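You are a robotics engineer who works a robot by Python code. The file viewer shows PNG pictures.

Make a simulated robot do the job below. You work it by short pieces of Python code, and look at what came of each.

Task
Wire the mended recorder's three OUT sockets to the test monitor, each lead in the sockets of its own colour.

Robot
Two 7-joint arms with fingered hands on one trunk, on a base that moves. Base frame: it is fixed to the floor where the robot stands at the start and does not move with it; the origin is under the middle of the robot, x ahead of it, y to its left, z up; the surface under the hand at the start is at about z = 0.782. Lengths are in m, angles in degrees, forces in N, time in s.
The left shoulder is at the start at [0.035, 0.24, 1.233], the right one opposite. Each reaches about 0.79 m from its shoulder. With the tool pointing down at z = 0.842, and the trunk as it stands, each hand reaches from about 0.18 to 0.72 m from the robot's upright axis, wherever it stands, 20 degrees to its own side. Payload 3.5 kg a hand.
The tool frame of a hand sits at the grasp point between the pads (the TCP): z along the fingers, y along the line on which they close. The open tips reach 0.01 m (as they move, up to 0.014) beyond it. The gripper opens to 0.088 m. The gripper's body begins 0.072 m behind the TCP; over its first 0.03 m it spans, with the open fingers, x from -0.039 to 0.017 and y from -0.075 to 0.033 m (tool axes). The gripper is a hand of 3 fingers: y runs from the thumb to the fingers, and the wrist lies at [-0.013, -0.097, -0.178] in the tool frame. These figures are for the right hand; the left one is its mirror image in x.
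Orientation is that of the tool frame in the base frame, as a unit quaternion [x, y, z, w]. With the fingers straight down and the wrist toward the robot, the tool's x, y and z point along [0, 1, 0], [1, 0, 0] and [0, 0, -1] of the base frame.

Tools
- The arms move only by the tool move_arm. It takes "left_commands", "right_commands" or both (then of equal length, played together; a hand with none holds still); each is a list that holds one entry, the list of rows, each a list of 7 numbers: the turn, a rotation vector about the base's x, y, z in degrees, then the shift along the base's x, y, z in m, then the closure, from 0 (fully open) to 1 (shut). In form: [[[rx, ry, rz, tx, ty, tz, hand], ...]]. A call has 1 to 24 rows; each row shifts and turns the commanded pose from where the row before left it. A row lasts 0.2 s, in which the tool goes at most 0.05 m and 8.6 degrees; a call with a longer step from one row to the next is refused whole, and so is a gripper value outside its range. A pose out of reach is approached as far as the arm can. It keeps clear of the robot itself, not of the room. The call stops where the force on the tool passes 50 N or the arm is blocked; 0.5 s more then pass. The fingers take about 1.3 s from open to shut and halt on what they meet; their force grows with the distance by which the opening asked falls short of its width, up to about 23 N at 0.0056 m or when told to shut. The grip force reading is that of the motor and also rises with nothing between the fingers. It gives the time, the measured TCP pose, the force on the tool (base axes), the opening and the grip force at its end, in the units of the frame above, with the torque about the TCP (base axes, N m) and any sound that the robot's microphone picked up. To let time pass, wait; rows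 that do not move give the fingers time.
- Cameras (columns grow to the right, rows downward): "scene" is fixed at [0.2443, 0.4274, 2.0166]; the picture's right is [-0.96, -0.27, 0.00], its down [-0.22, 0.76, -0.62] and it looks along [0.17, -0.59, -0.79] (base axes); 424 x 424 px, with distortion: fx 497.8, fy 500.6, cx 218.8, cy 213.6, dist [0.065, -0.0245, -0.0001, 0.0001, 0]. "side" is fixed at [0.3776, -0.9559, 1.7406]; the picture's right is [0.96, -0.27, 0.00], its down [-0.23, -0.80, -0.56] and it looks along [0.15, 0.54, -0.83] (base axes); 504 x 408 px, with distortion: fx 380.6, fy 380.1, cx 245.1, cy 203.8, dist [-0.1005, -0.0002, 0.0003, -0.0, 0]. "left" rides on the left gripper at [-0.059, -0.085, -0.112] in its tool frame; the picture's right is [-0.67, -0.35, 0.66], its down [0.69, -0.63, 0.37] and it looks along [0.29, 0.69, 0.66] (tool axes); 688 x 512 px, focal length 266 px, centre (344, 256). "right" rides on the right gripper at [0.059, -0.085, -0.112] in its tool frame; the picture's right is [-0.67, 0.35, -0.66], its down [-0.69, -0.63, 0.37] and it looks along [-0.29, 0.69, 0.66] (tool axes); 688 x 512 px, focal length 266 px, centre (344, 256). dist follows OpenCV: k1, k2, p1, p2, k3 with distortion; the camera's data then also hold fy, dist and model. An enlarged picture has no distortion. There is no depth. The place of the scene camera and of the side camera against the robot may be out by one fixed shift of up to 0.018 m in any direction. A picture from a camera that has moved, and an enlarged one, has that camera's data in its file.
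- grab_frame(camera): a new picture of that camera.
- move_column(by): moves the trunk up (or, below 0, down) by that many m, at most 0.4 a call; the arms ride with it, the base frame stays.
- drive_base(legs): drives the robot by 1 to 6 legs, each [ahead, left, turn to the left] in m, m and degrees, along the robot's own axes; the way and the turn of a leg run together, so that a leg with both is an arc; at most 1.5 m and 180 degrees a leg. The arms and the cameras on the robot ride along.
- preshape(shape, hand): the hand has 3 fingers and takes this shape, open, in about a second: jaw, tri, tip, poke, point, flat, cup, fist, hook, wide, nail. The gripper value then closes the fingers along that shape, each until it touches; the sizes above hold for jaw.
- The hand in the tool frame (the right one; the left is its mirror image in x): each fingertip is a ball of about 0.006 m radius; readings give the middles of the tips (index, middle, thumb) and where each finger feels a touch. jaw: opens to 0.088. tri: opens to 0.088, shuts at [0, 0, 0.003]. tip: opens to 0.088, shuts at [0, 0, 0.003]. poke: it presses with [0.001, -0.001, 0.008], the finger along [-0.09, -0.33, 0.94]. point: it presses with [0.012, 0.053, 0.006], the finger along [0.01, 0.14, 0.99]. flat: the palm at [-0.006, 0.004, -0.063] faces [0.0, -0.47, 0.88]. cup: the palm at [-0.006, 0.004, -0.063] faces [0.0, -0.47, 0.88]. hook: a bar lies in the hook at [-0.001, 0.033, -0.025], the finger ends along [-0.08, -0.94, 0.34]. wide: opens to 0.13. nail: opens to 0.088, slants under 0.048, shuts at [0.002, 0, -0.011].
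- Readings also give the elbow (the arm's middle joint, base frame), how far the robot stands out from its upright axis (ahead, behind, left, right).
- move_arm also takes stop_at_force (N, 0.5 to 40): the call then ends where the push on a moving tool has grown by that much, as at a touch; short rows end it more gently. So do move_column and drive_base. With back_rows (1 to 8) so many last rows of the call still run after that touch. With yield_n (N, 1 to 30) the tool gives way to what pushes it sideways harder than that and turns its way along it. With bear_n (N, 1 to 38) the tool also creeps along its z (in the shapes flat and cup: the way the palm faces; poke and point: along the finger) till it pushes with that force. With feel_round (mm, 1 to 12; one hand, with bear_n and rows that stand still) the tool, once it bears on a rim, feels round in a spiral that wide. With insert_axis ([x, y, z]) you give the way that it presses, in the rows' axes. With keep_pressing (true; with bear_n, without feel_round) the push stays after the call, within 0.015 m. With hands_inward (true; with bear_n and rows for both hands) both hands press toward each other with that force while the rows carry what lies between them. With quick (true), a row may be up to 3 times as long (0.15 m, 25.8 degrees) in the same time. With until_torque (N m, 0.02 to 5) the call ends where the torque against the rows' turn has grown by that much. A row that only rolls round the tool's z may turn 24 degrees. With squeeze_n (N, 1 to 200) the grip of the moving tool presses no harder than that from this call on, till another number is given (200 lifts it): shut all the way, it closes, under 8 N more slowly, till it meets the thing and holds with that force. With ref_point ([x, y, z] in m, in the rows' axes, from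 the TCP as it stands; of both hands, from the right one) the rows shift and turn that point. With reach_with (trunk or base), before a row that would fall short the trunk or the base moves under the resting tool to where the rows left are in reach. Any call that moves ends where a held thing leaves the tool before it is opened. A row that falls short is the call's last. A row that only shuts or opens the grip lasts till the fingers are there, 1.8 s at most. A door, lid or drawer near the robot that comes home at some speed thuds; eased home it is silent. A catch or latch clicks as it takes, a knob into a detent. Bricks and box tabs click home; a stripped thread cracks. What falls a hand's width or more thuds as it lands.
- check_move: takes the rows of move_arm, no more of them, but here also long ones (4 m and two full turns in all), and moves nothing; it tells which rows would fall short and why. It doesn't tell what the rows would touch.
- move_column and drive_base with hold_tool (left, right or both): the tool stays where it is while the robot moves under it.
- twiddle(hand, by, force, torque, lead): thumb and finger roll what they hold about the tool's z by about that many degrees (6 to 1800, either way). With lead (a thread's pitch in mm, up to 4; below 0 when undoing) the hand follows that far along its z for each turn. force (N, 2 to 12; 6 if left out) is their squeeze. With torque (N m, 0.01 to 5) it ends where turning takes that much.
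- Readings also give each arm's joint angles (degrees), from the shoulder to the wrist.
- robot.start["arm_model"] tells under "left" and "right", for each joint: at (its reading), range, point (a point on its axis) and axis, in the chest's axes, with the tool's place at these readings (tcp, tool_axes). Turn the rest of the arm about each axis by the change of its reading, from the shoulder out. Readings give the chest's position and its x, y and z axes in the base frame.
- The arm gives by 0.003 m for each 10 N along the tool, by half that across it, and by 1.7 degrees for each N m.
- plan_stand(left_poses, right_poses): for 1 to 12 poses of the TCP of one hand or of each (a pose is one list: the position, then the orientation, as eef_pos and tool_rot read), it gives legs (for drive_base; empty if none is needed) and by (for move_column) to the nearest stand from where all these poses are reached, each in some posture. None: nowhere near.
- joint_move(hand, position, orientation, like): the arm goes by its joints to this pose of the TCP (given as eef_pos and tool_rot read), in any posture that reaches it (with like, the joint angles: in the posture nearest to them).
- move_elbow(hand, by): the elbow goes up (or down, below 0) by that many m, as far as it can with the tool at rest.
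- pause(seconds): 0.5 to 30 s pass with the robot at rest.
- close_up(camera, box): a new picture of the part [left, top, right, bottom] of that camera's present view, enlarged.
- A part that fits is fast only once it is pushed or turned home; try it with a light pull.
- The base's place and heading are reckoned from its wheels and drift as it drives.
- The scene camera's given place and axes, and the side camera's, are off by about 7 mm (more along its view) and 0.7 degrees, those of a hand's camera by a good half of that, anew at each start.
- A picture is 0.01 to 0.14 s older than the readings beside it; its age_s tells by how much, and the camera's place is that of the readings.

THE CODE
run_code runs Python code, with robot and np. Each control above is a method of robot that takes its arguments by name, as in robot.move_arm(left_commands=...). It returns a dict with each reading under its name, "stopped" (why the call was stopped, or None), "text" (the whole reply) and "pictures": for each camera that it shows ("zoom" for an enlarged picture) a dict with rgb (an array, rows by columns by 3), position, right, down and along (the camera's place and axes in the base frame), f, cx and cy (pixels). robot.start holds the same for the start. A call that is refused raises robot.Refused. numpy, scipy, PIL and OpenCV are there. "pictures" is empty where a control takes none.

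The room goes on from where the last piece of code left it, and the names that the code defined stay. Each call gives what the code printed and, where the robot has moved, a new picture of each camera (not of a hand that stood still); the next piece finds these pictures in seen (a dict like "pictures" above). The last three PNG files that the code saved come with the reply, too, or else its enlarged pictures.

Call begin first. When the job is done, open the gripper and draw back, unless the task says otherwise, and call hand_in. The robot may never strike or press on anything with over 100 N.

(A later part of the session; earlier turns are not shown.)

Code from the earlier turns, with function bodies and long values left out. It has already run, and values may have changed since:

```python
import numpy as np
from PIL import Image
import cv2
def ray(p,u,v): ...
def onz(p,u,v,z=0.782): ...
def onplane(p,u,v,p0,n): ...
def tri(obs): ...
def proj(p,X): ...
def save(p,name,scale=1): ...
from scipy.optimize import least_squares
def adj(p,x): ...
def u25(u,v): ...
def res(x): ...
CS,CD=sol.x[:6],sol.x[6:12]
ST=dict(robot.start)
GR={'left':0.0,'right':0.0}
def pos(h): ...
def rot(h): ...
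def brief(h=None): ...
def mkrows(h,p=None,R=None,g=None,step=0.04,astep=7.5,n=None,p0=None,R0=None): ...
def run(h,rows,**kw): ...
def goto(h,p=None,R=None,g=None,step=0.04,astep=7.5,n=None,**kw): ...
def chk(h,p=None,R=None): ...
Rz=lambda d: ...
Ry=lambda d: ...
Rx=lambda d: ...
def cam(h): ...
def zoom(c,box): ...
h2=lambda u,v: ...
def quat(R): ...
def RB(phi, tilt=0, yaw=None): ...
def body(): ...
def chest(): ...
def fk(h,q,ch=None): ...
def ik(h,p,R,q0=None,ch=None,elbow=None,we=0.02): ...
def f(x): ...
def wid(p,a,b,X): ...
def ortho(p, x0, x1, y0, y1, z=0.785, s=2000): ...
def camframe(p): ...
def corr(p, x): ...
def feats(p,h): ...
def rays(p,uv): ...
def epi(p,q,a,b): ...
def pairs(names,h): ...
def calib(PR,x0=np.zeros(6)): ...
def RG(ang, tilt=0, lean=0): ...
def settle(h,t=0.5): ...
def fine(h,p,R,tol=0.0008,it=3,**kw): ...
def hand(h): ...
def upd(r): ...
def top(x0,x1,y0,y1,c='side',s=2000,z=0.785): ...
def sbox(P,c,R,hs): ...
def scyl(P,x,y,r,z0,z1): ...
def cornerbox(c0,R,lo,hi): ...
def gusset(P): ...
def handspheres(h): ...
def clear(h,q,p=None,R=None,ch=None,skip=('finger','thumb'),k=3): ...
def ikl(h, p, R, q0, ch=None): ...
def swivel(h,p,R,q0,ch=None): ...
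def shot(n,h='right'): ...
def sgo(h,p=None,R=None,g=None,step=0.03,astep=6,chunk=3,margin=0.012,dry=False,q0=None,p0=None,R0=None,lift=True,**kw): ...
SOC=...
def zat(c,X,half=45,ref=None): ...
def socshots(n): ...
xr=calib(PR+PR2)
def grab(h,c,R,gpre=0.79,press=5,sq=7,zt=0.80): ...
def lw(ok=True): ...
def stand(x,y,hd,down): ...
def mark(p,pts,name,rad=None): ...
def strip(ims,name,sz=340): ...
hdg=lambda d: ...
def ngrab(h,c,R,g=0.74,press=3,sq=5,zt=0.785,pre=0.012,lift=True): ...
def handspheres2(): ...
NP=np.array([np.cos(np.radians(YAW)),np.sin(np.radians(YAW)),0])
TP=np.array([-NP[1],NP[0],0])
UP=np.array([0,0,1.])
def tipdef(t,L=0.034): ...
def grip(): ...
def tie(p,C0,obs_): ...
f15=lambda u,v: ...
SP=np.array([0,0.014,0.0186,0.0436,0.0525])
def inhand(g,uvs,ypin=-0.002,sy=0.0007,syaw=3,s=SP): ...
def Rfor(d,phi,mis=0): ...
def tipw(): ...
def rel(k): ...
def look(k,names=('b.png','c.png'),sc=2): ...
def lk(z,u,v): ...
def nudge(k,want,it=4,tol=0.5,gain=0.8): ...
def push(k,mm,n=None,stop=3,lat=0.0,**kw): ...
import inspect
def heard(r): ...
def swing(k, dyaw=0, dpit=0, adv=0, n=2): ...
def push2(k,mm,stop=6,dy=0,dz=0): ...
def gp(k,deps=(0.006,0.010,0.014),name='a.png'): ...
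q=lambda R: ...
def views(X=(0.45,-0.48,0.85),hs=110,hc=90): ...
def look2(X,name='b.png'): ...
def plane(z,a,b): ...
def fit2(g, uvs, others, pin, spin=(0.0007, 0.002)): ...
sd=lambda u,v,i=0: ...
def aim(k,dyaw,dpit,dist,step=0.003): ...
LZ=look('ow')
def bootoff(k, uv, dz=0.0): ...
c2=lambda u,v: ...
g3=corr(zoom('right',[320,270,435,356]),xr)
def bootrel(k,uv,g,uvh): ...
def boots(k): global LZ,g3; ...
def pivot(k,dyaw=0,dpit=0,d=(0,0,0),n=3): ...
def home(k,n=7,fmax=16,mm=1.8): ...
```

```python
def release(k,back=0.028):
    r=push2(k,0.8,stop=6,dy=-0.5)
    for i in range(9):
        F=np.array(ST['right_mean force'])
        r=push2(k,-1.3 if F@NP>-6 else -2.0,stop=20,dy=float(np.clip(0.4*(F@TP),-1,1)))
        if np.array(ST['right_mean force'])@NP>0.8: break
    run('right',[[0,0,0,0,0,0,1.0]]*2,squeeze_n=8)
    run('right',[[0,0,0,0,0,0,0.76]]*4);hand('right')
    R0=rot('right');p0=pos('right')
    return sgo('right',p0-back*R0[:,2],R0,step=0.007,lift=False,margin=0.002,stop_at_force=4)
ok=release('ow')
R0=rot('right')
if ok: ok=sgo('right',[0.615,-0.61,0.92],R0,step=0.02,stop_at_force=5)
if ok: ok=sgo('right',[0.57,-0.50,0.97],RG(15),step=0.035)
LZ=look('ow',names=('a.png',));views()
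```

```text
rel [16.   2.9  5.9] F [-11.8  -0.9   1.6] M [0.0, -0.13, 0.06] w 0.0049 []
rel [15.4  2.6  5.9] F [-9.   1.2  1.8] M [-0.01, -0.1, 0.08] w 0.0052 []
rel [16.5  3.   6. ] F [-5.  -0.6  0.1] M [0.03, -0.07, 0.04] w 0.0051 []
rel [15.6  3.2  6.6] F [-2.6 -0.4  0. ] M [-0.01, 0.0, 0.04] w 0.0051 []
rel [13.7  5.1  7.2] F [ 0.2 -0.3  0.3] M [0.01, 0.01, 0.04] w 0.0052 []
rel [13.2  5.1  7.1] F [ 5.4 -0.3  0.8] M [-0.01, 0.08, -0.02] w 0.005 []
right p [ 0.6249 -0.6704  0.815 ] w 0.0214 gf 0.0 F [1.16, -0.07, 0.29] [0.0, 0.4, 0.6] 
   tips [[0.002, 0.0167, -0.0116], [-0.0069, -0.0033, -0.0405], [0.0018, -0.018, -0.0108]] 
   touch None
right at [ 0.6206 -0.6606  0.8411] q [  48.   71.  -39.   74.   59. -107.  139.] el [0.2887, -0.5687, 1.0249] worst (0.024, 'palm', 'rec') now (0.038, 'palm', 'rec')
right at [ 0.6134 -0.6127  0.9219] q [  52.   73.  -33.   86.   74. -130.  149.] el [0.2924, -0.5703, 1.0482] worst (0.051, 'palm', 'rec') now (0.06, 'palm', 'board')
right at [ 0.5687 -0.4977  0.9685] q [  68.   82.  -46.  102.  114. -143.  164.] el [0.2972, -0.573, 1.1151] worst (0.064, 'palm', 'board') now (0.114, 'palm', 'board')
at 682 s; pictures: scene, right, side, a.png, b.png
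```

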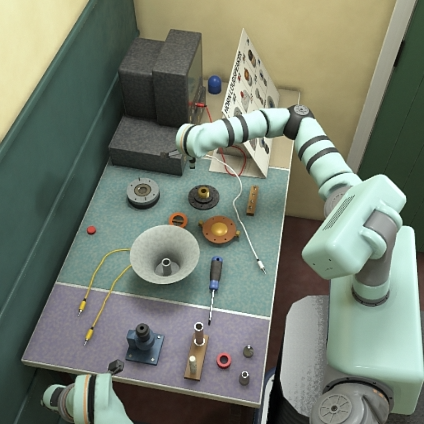

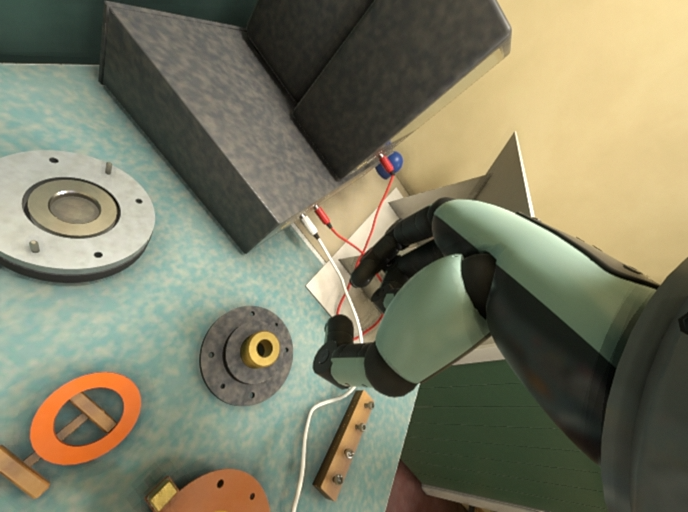

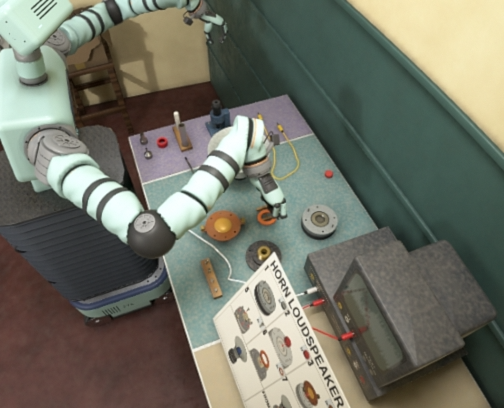

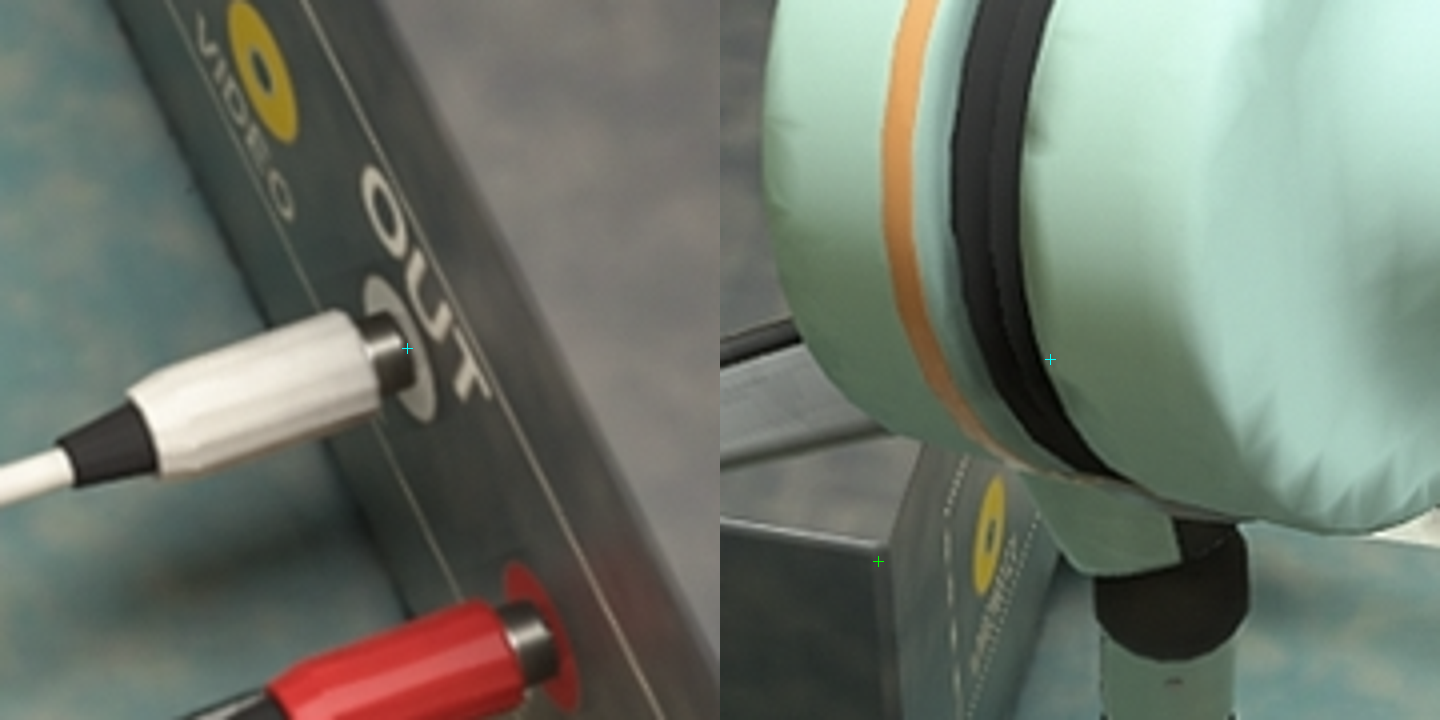

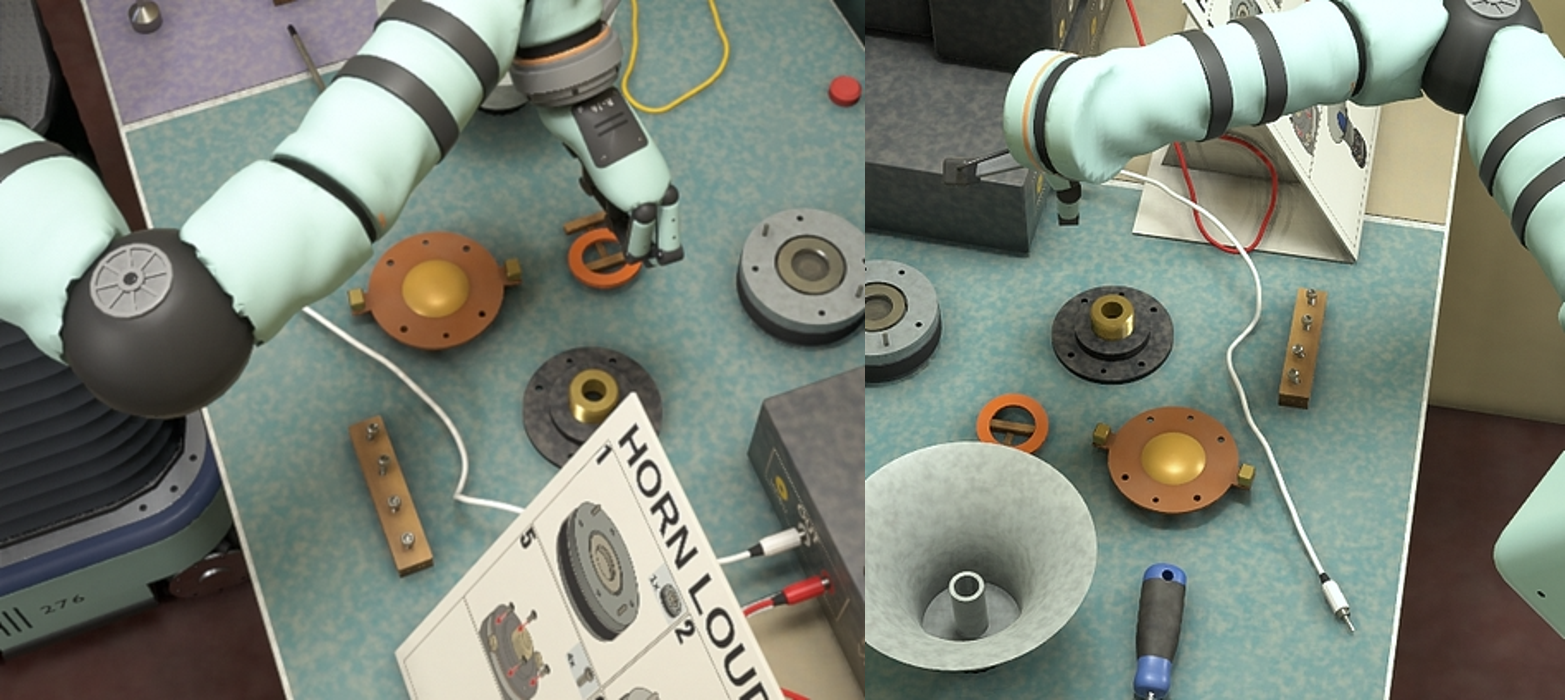

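```python
upd(robot.move_column(by=0.16,hold_tool='both'));body();print(pos('right'),ST['right_elbow'],ST['right_joint angles'])
if ST['right_elbow'][2]>1.12:
    upd(robot.move_elbow(hand='right',by=1.09-ST['right_elbow'][2]));print(pos('right'),ST['right_elbow'],ST['right_joint angles'])
zs=adj(zat('scene',np.array([0.31,-0.32,0.7865]),35),CS);Image.fromarray(zs['rgb']).resize((848,848),Image.BICUBIC).save('a.png')
top(0.26,0.42,-0.42,-0.24,'scene',s=4000).save('b.png')
q1=sgo('right',[0.46,-0.42,0.95],RG(60),dry=True)
q2=sgo('right',[0.315,-0.325,0.83],RG(125,tilt=7),dry=True,q0=q1,p0=[0.46,-0.42,0.95],R0=RG(60))
q3=sgo('right',[0.315,-0.325,0.778],RG(125,tilt=7),dry=True,q0=q2,p0=[0.315,-0.325,0.83],R0=RG(125,tilt=7))
```

```text
base [0.0104, -0.1014, 5.4] chest [-0.0014, -0.1005, 1.264] tilt 2.2 travel [-0.34, 0.115] out [0.664, 0.245, 0.485, 0.531]
[ 0.5694 -0.4976  0.9674] [0.2769, -0.5386, 1.1848] [49.3, 60.7, -51.3, 82.3, 79.4, -117.6, 147.8]
[ 0.5696 -0.497   0.9686] [0.2624, -0.4921, 1.0968] [35.6, 42.1, -16.0, 81.6, 59.6, -133.9, 136.2]
dry [ 0.46 -0.42  0.95] q [  12.   56.  -20.  121.   56. -108.  107.] ik 0.0 el [ 0.153 -0.568  1.095] worst (0.12, 'palm', 'board')
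dry [ 0.315 -0.325  0.83 ] q [ -2.  68. -43. 122.  40. -36.  40.] ik 0.0 el [ 0.091 -0.606  1.134] worst (0.108, 'palm', 'table')
dry [ 0.315 -0.325  0.778] q [ -1.  62. -47. 112.  36. -30.  35.] ik 0.0 el [ 0.09  -0.589  1.103] worst (0.056, 'palm', 'table')
at 687 s; pictures: scene, side, a.png, b.png
```

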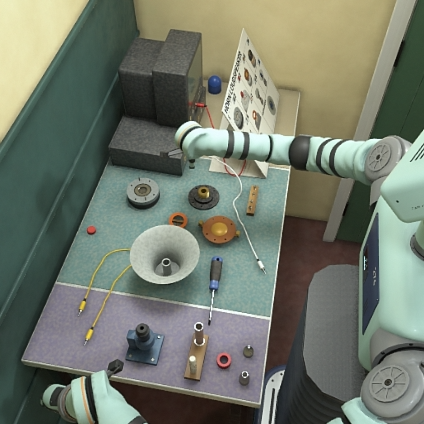

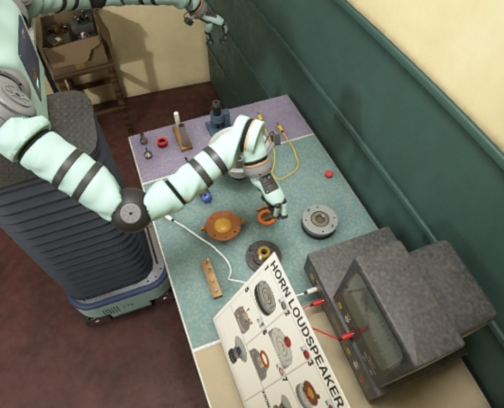

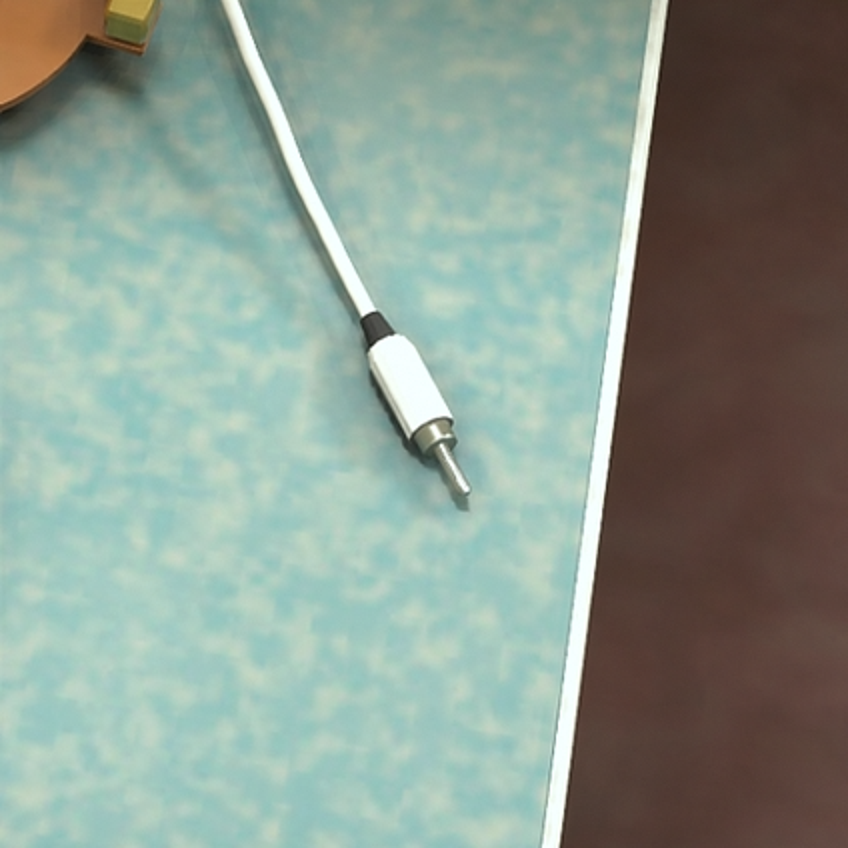

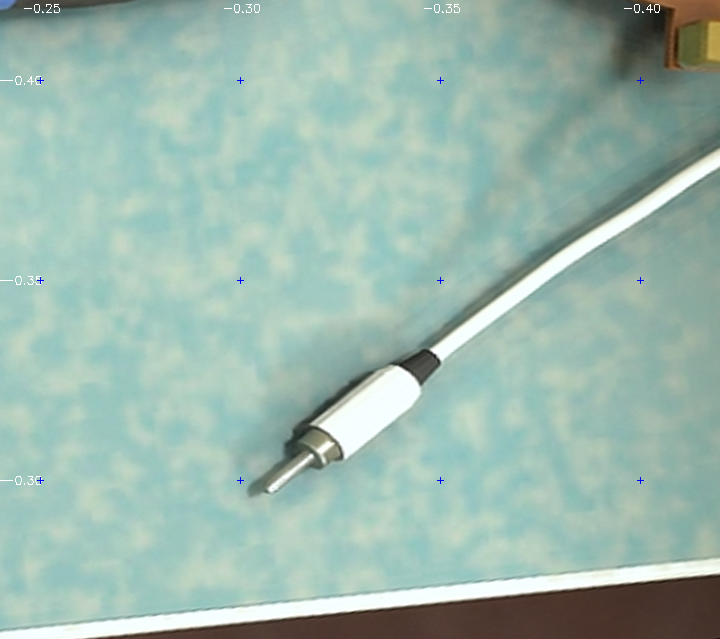

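```python
ok=sgo('right',[0.46,-0.42,0.95],RG(60),g=0.74)
rows=mkrows('right',[0.318,-0.338,0.83],RG(127,tilt=7),0.74,0.04,7.5)
print(robot.check_move(right_commands=[rows+[[0,0,0,0,0,-0.05,0.74]]])['text'])
if ok: ok=sgo('right',[0.322,-0.338,0.828],RG(127,tilt=7),g=0.74)
settle('right')
zB=corr(zat('right',np.array([0.315,-0.326,0.7865]),70),xr);Image.fromarray(zB['rgb']).resize((1032,768),Image.BICUBIC).save('a.png')
```

```text
right at [ 0.4625 -0.42    0.9529] q [  12.   55.  -19.  121.   57. -110.  107.] el [0.1533, -0.5667, 1.09] worst (0.12, 'palm', 'board') now (0.162, 'cam', 'horn')
every row is in reach
right fingertips at the last pose, as now bent (base frame): [[0.33, -0.328, 0.788], [0.32, -0.351, 0.816], [0.301, -0.35, 0.788]]
right at [ 0.3184 -0.3396  0.8263] q [ -2.  70. -43. 120.  45. -32.  33.] el [0.0895, -0.6093, 1.1412] worst (0.1, 'palm', 'dia') now (0.1, 'palm', 'dia')
at 694 s; pictures: scene, right, side, a.png
```

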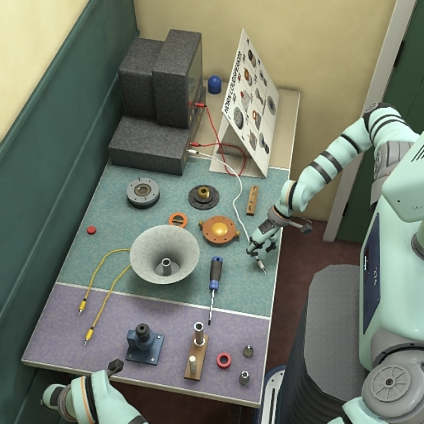

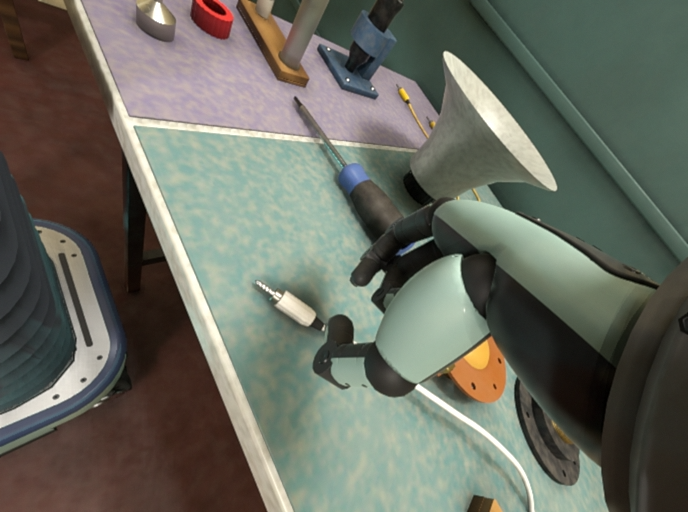

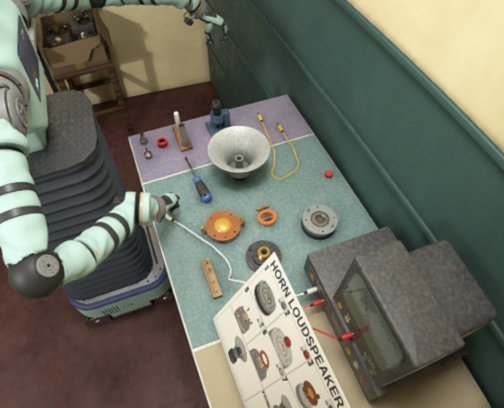

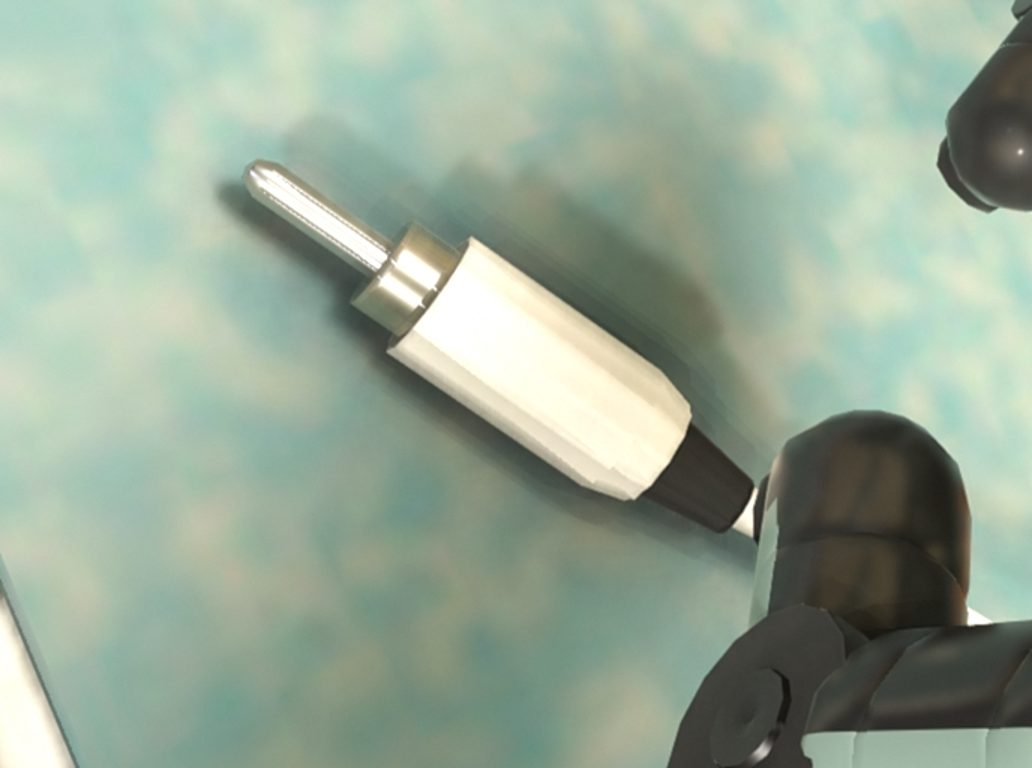

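```python
T=onz(zB,*f15(249,172),.7865);B=onz(zB,*f15(740,509),.7865);u=(T-B);L=np.linalg.norm(u);u/=L
print(T,B,L,hdg(u))
T=(T+B)/2+u*0.02625
c=T-0.0345*u
ngrab('right',c,RG(hdg(u),tilt=9),pre=0.015)
```

```text
[ 0.2983 -0.3016  0.7865] [ 0.3313 -0.3426  0.7865] 0.052610198122051116 128.75745233225595
right at [ 0.3224 -0.3284  0.7994] q [  3.  67. -48. 114.  48. -28.  26.] el [0.1065, -0.6025, 1.1286] worst (0.076, 'palm', 'table') now (0.076, 'palm', 'table')
fine err [ 0.4913 -1.4463  0.1   ]
stopped: stopped in row 7 (right hand): the force on the tool changed by as much as was asked; the commanded pose now lies on the row's line, as far along as the tool got
right p [ 0.3195 -0.3274  0.7769] w 0.0233 gf 0.0 F [-0.2, -0.67, 2.58] [-0.3, 0.6, 4.3] 
   tips [[0.0014, 0.0178, -0.0107], [-0.0069, -0.0033, -0.0405], [0.0024, -0.0177, -0.0126]] 
   touch [[-0.0012, 0.0156, -0.0041], None, [-0.0028, -0.0135, -0.0046]]
right p [ 0.3193 -0.3277  0.7778] w 0.0081 gf 4.9 F [0.02, 0.21, 3.34] [0.4, 1.5, 2.2] 
   tips [[0.0023, 0.0073, -0.0094], [-0.0069, -0.0033, -0.0405], [0.0012, -0.0135, -0.0118]] 
   touch [[0.0024, 0.0056, -0.0067], None, [0.0009, -0.0077, -0.0095]]
right p [ 0.3194 -0.3265  0.7852] w 0.0066 gf 3.4 F [0.04, -0.02, -0.06] [-0.5, -0.8, -0.2] 
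   tips [[0.0029, 0.0072, -0.0106], [-0.0076, -0.0031, -0.0457], [0.0012, -0.0135, -0.0118]] 
   touch [[0.0025, 0.0022, -0.0101], None, [0.0016, -0.0077, -0.0119]]
at 705 s; pictures: scene, right, side, a.png
```

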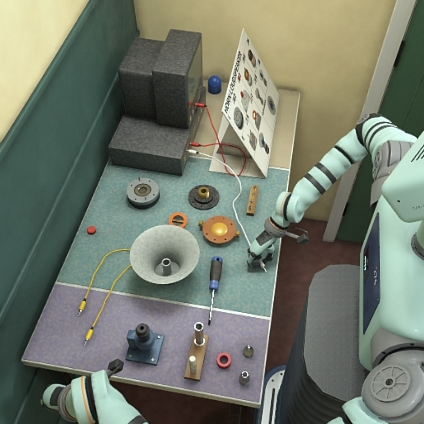

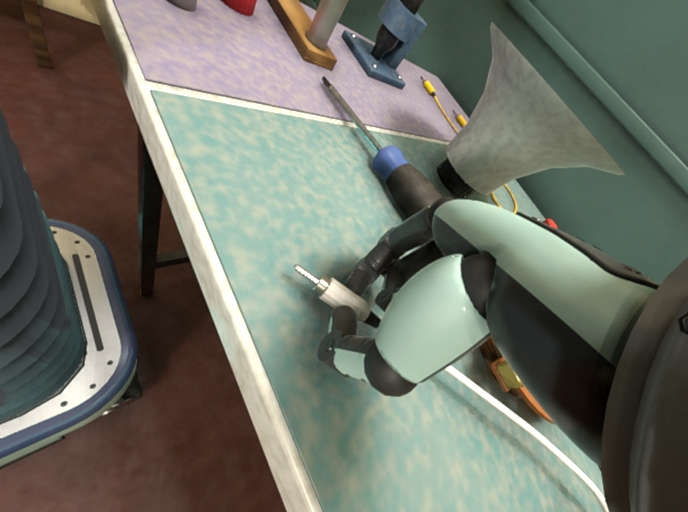

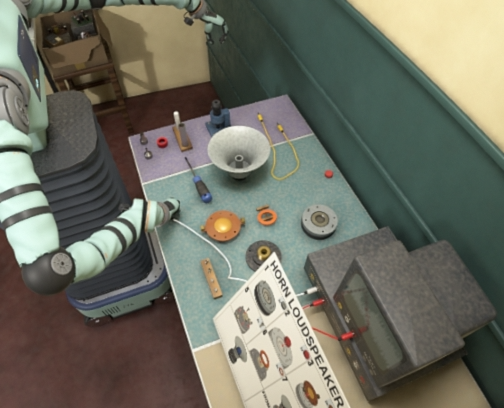

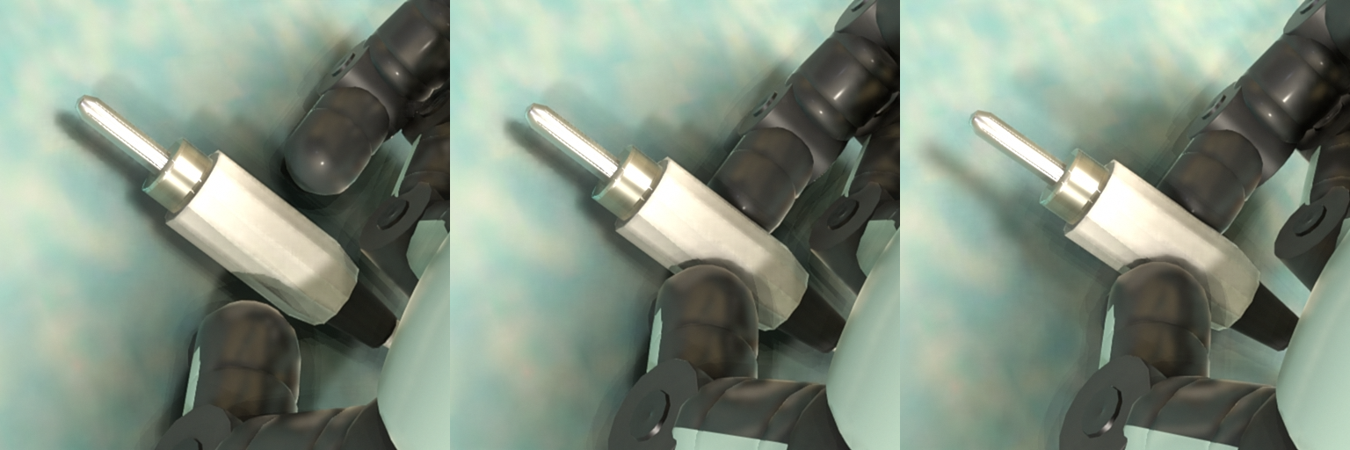

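```python
run('right',[[0,0,0,0,0,0,1.0]]*3,squeeze_n=12);hand('right')
R0=rot('right')
ok=sgo('right',[0.335,-0.34,0.87],R0,step=0.015)
if ok and lw(): ok=sgo('right',[0.43,-0.37,1.0],RG(85,tilt=7),step=0.02,astep=5)
if ok and lw(): ok=sgo('right',[0.54,-0.42,1.06],RG(45,tilt=7),step=0.02,astep=5)
hand('right');views()
```

```text
right p [ 0.3194 -0.3264  0.7852] w 0.0062 gf 4.9 F [0.12, -0.13, -0.15] [0.2, -1.5, -0.4] 
   tips [[0.0029, 0.0072, -0.0106], [-0.007, -0.0018, -0.0476], [0.0018, -0.0117, -0.0121]] 
   touch [[0.0042, 0.0028, -0.0115], None, [0.0018, -0.0081, -0.0115]]
right at [ 0.3357 -0.342   0.8721] q [  6.  79. -45. 124.  56. -30.  31.] el [0.1168, -0.6246, 1.1875] worst (0.076, 'palm', 'table') now (0.131, 'palm', 'dia')
right at [ 0.4299 -0.3708  0.9955] q [ 13.  78. -26. 133.  61. -76.  93.] el [0.1455, -0.6167, 1.1988] worst (0.136, 'palm', 'horn') now (0.189, 'palm', 'horn')
right at [ 0.541  -0.419   1.0631] q [  41.   68.  -33.  112.   80. -117.  132.] el [0.2417, -0.5721, 1.1978] worst (0.195, 'palm', 'horn') now (0.201, 'palm', 'board')
right p [ 0.541  -0.419   1.0631] w 0.0062 gf 5.5 F None [-0.5, -0.6, -0.2] 
   tips [[0.0029, 0.0072, -0.0106], [-0.0065, -0.0024, -0.049], [0.0028, -0.012, -0.0118]] 
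   touch [[0.0033, 0.0036, -0.0108], None, [0.003, -0.0084, -0.0121]]
at 714 s; pictures: scene, right, side, b.png
```

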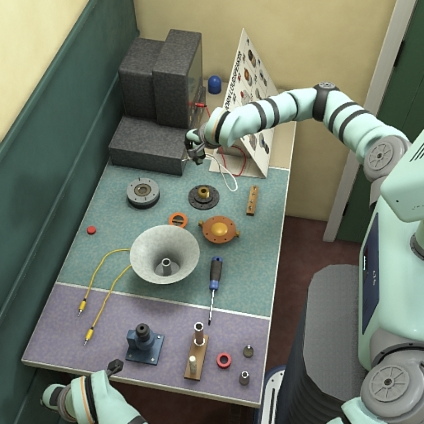

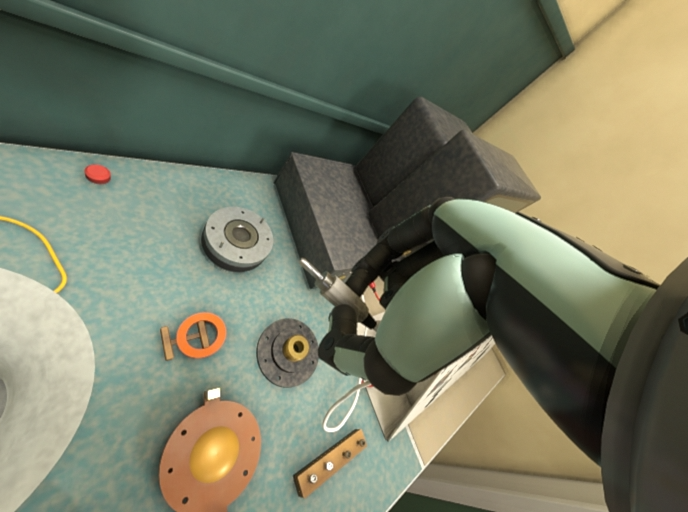

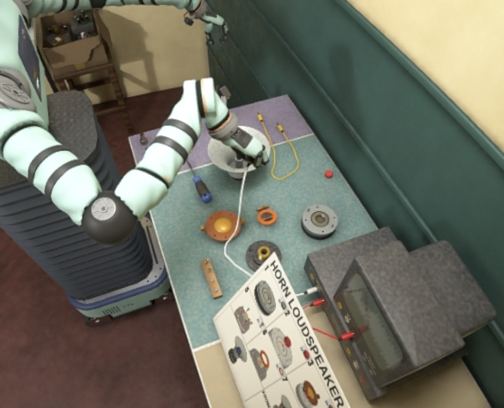

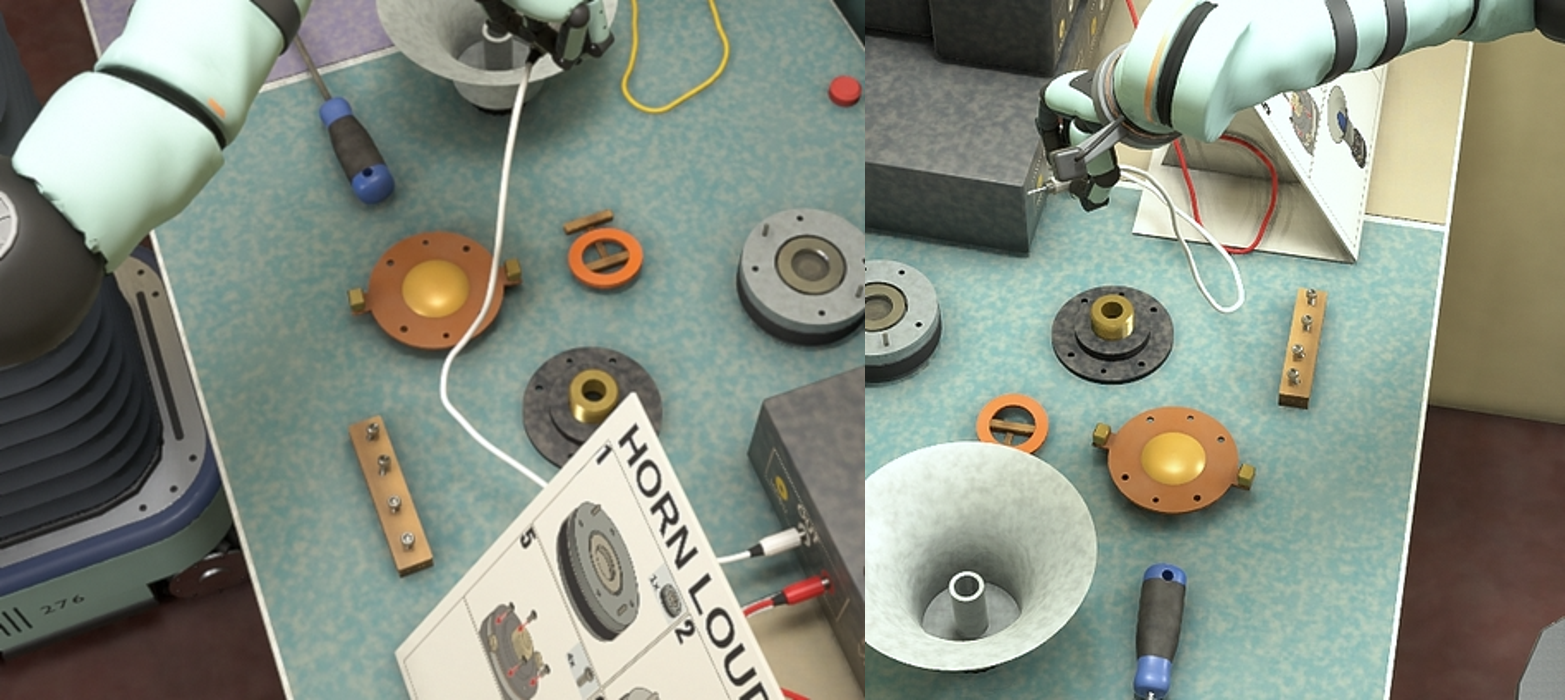

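```python
a=grip()
r=run('right',[[0,0,0,0,0,0,1.0]]*4,squeeze_n=11);hand('right');print(r['text'][:900])
strip([a,grip()],'a.png',500)
```

```text
right p [ 0.5406 -0.4189  1.063 ] w 0.0062 gf 4.7 F [-0.05, -0.22, -0.24] [0.7, 0.5, 0.3] 
   tips [[0.0029, 0.0072, -0.0106], [-0.0065, -0.0024, -0.049], [0.0028, -0.012, -0.0118]] 
   touch [[0.0025, 0.0037, -0.0115], None, [0.0033, -0.008, -0.0113]]
clock: 714.8
left_eef_pos: [0.6029, 0.2178, 0.979]
left_tool_rot: [0.709, 0.705, 0.001, -0.001]
left_wrist_force: [-0.2, -0.3, 0.9]
left_mean force: [-0.13, -0.19, -0.09]
left_moment: [0.0, 0.01, 0.0]
left_width: 0.0204
left_grip_force: 0.0
left_shape: jaw
left_fingertips: [[-0.005, 0.0156, 0.0033], [0.0099, 0.0146, 0.0029], [0.0001, -0.0158, 0.0025]]
left_joint angles: [51.6, 47.0, -43.3, 77.1, 67.1, -70.2, 49.3]
left_elbow: [0.2331, 0.3322, 1.1576]
right_eef_pos: [0.5406, -0.4189, 1.063]
right_tool_rot: [0.922, 0.382, 0.056, -0.022]
right_wrist_force: [0.7, 0.5, 0.3]
right_mean force: [-0.05, -0.22, -0.24]
right_moment: [-0.01, 0.01, 0.03]
right_width: 0.0062
right_grip_force: 4.7
right_shape: nail
right_fingertips: [[0.0029, 0.0072, -0.0106], [-0.0065, -0.0024, -0.049], [0.0028, -0.012, -0.0118]]
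right_touch: [[0.0025, 0.0037, -0.0115], -, [0.0033, -0.008, -0.0113]]
right_joint angles
at 715 s; pictures: scene, side, a.png
```

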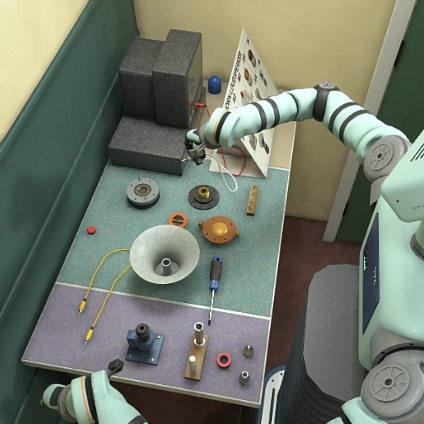

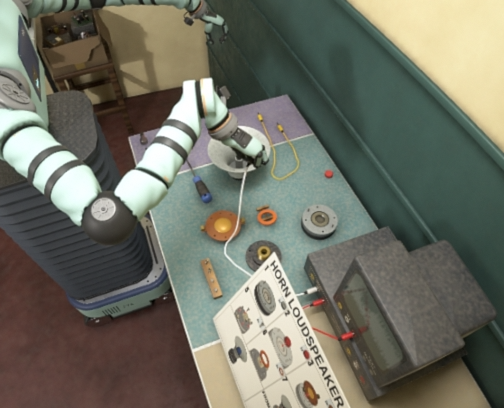

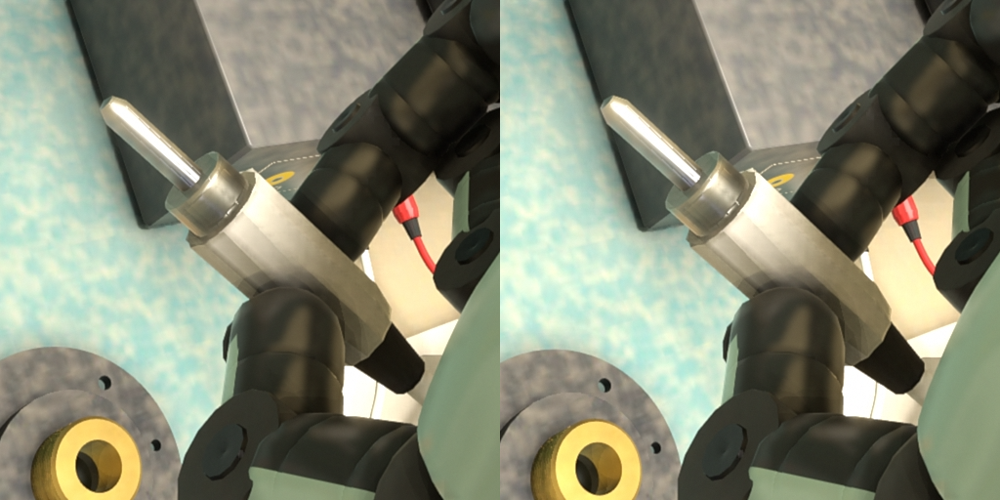

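```python
ok=sgo('right',[0.43,-0.37,1.0],RG(85,tilt=5),step=0.02,astep=5)
if ok and lw(): ok=sgo('right',[0.335,-0.335,0.87],RG(120,tilt=3),step=0.02,astep=5)
if ok and lw(): ok=sgo('right',[0.33,-0.33,0.795],RG(120,tilt=3),step=0.012)
hand('right');views()
strip([grip()],'a.png',500)
```

```text
right at [ 0.4276 -0.3682  1.0013] q [ 16.  78. -28. 134.  62. -82.  95.] el [0.1534, -0.6133, 1.1982] worst (0.192, 'palm', 'horn') now (0.193, 'palm', 'horn')
right at [ 0.3364 -0.3344  0.8683] q [  1.  73. -41. 129.  36. -45.  55.] el [0.1022, -0.6152, 1.1578] worst (0.133, 'palm', 'horn') now (0.133, 'palm', 'horn')
right at [ 0.3287 -0.3311  0.7945] q [ -2.  62. -45. 117.  27. -39.  50.] el [0.087, -0.5954, 1.1076] worst (0.074, 'palm', 'table') now (0.074, 'palm', 'table')
right p [ 0.3287 -0.3311  0.7945] w 0.0062 gf 5.1 F None [-0.8, 0.0, -0.1] 
   tips [[0.0029, 0.0072, -0.0106], [-0.0065, -0.0024, -0.049], [0.0019, -0.0124, -0.0122]] 
   touch [[0.003, 0.0034, -0.0107], None, [0.0029, -0.0072, -0.0106]]
at 724 s; pictures: scene, right, side, b.png, a.png
```

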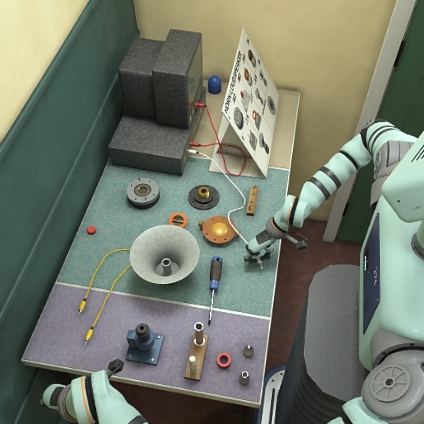

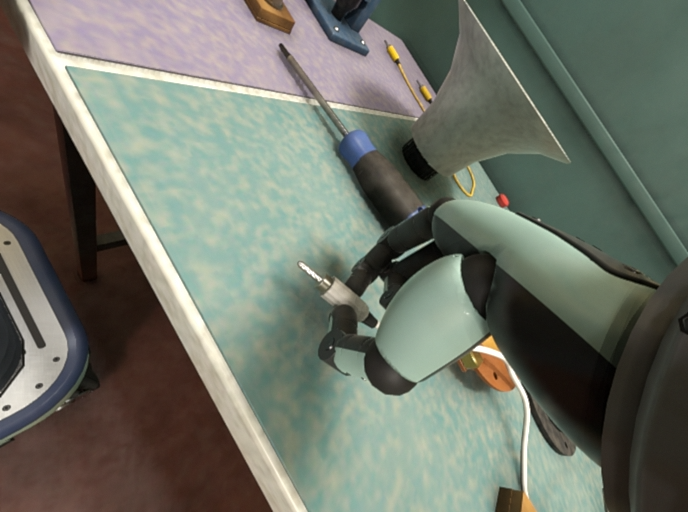

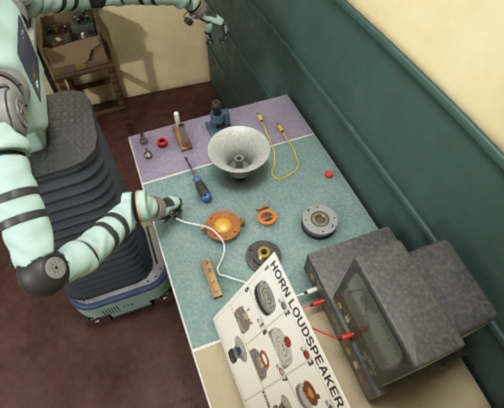

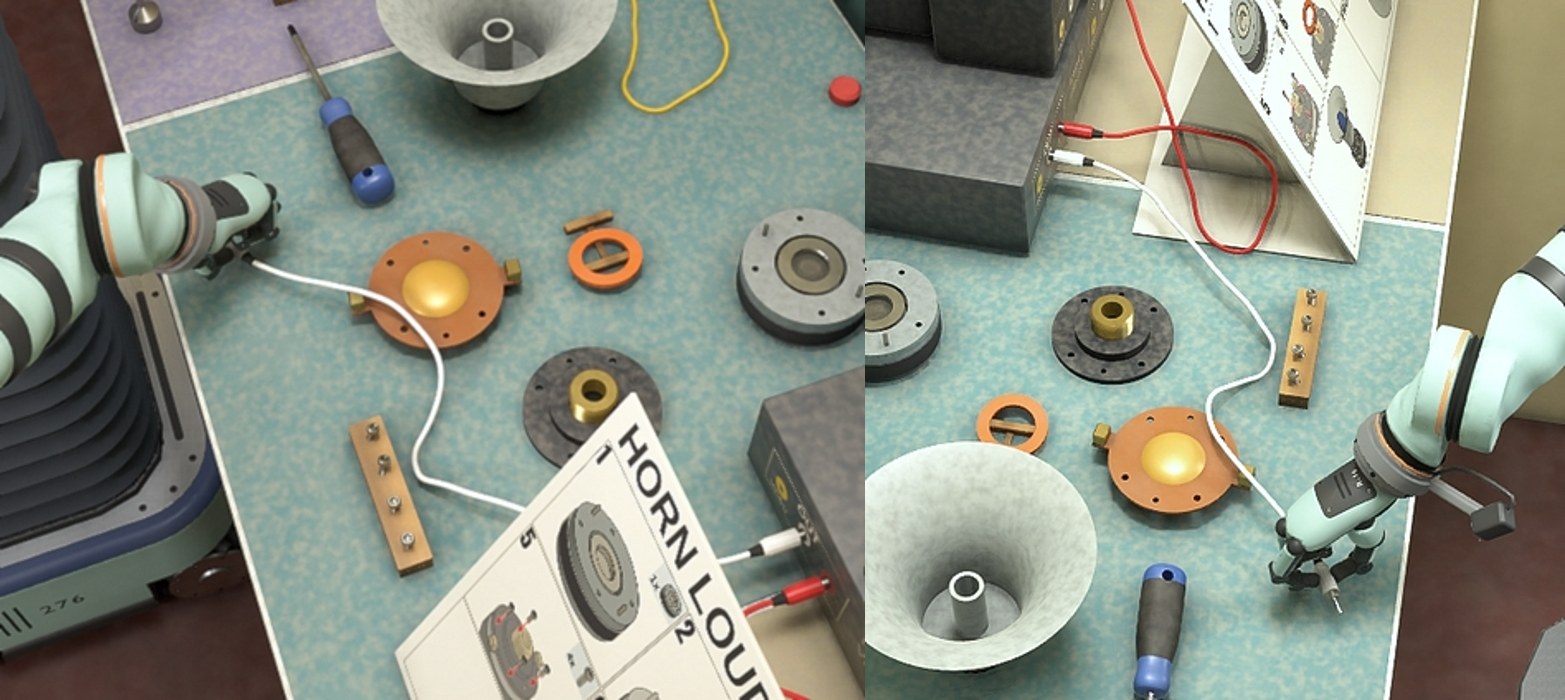

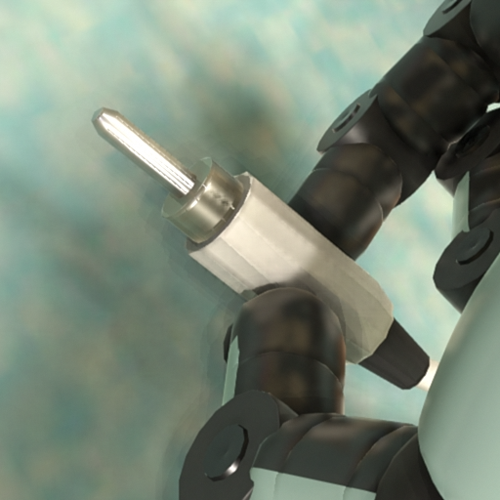

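```python
R0=RG(122,tilt=5)
goto('right',[0.322,-0.316,0.788],R0,step=0.006)
run('right',[[0,0,0,0,0,-0.0015,1.0]]*10,stop_at_force=1.5);hand('right')
run('right',[[0,0,0,0,0,0,0.74]]*5);a=grip()
goto('right',pos('right')+[0.003,-0.006,0.04],R0,step=0.012);settle('right')
zB=corr(zat('right',np.array([0.319,-0.312,0.7865]),70),xr);Image.fromarray(zB['rgb']).resize((1032,768),Image.BICUBIC).save('a.png')
```

```text
stopped: stopped in row 10 (right hand): the force on the tool changed by as much as was asked; the commanded pose now lies on the row's line, as far along as the tool got
right p [ 0.323  -0.3171  0.7772] w 0.0059 gf 6.6 F None [0.0, 0.7, 0.0] 
   tips [[0.0029, 0.0072, -0.0106], [-0.0065, -0.0024, -0.049], [0.0035, -0.0117, -0.0126]] 
   touch [[0.003, 0.0031, -0.01], None, [0.0039, -0.008, -0.0113]]
at 732 s; pictures: scene, right, side, a.png
```

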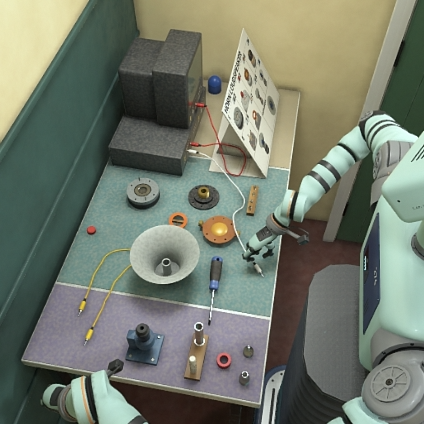

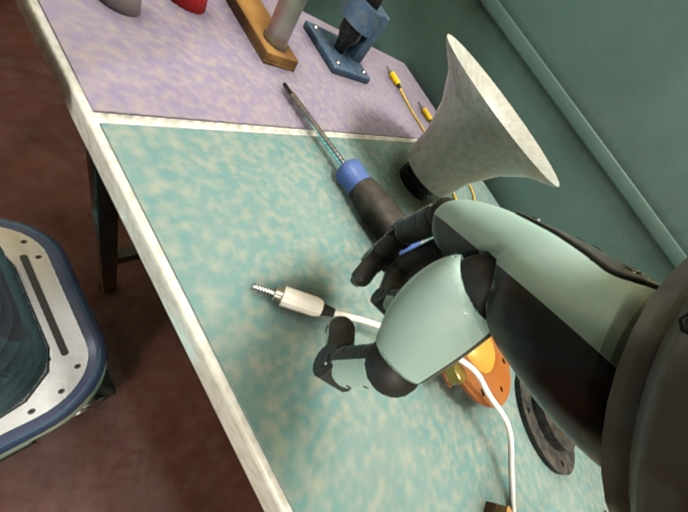

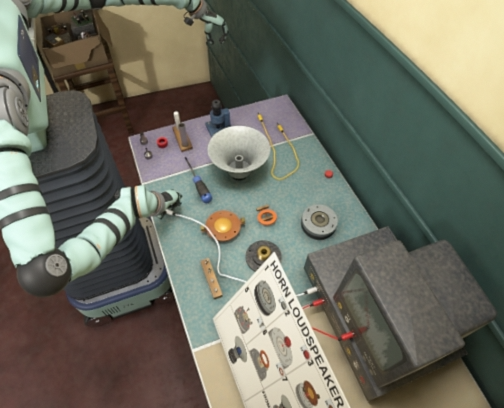

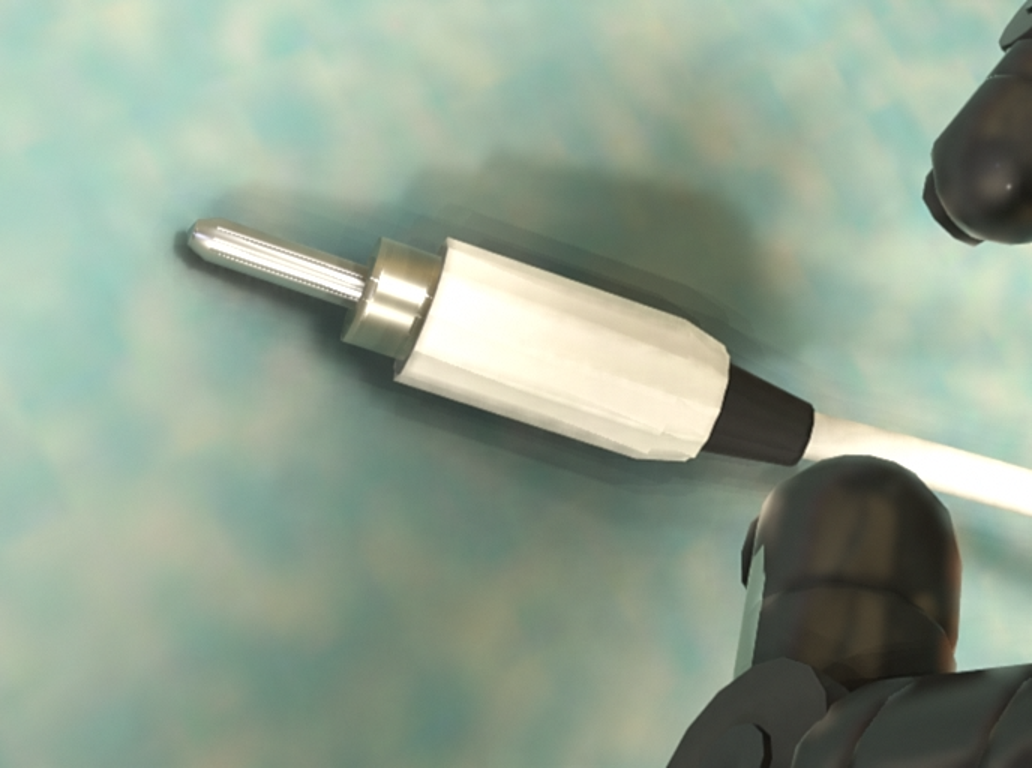

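```python
zs=adj(zat('scene',np.array([0.319,-0.312,0.7865]),35),CS);Image.fromarray(zs['rgb']).resize((848,848),Image.BICUBIC).save('a.png')
for zt,zb in((0.7865,0.7865),(0.7825,0.794),(0.7825,0.790)):
    T=onz(zB,*f15(190,233),zt);B=onz(zB,*f15(806,436),zb);u=(T-B);L=np.linalg.norm(u);u/=L
    print(T,B,L,hdg(u),(proj(zs,T)*2).round(),(proj(zs,B)*2).round())
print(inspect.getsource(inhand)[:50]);SPg=SP
# free fit from the hand camera alone
def freefit(g,uvs,x0):
    def f(x):
        d=np.array([np.cos(x[3])*np.cos(x[4]),np.sin(x[3])*np.cos(x[4]),np.sin(x[4])])
        return np.concatenate([proj(g,x[:3]-k*d)-uv for k,uv in zip(SP,uvs) if uv is not None])
    o=least_squares(f,x0,x_scale=[.001,.001,.001,.02,.02]);print(o.x[:3],np.degrees(o.x[3:]),o.fun.round(1));return o.x
freefit(zB,[f15(190,233),f15(361,289),f15(419,307),f15(712,406),f15(806,436)],[0.3,-0.29,0.783,2.4,-0.1])
```

```text
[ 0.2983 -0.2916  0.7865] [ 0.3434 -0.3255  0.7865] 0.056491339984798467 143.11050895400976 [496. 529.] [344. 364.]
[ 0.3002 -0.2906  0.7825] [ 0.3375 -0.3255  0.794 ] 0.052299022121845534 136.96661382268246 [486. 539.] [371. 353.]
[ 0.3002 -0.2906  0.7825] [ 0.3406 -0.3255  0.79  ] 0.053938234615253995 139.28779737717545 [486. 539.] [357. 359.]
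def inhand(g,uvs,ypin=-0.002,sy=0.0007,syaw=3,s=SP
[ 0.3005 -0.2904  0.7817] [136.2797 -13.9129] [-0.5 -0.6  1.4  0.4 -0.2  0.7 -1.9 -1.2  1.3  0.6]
at 732 s; pictures: a.png
```

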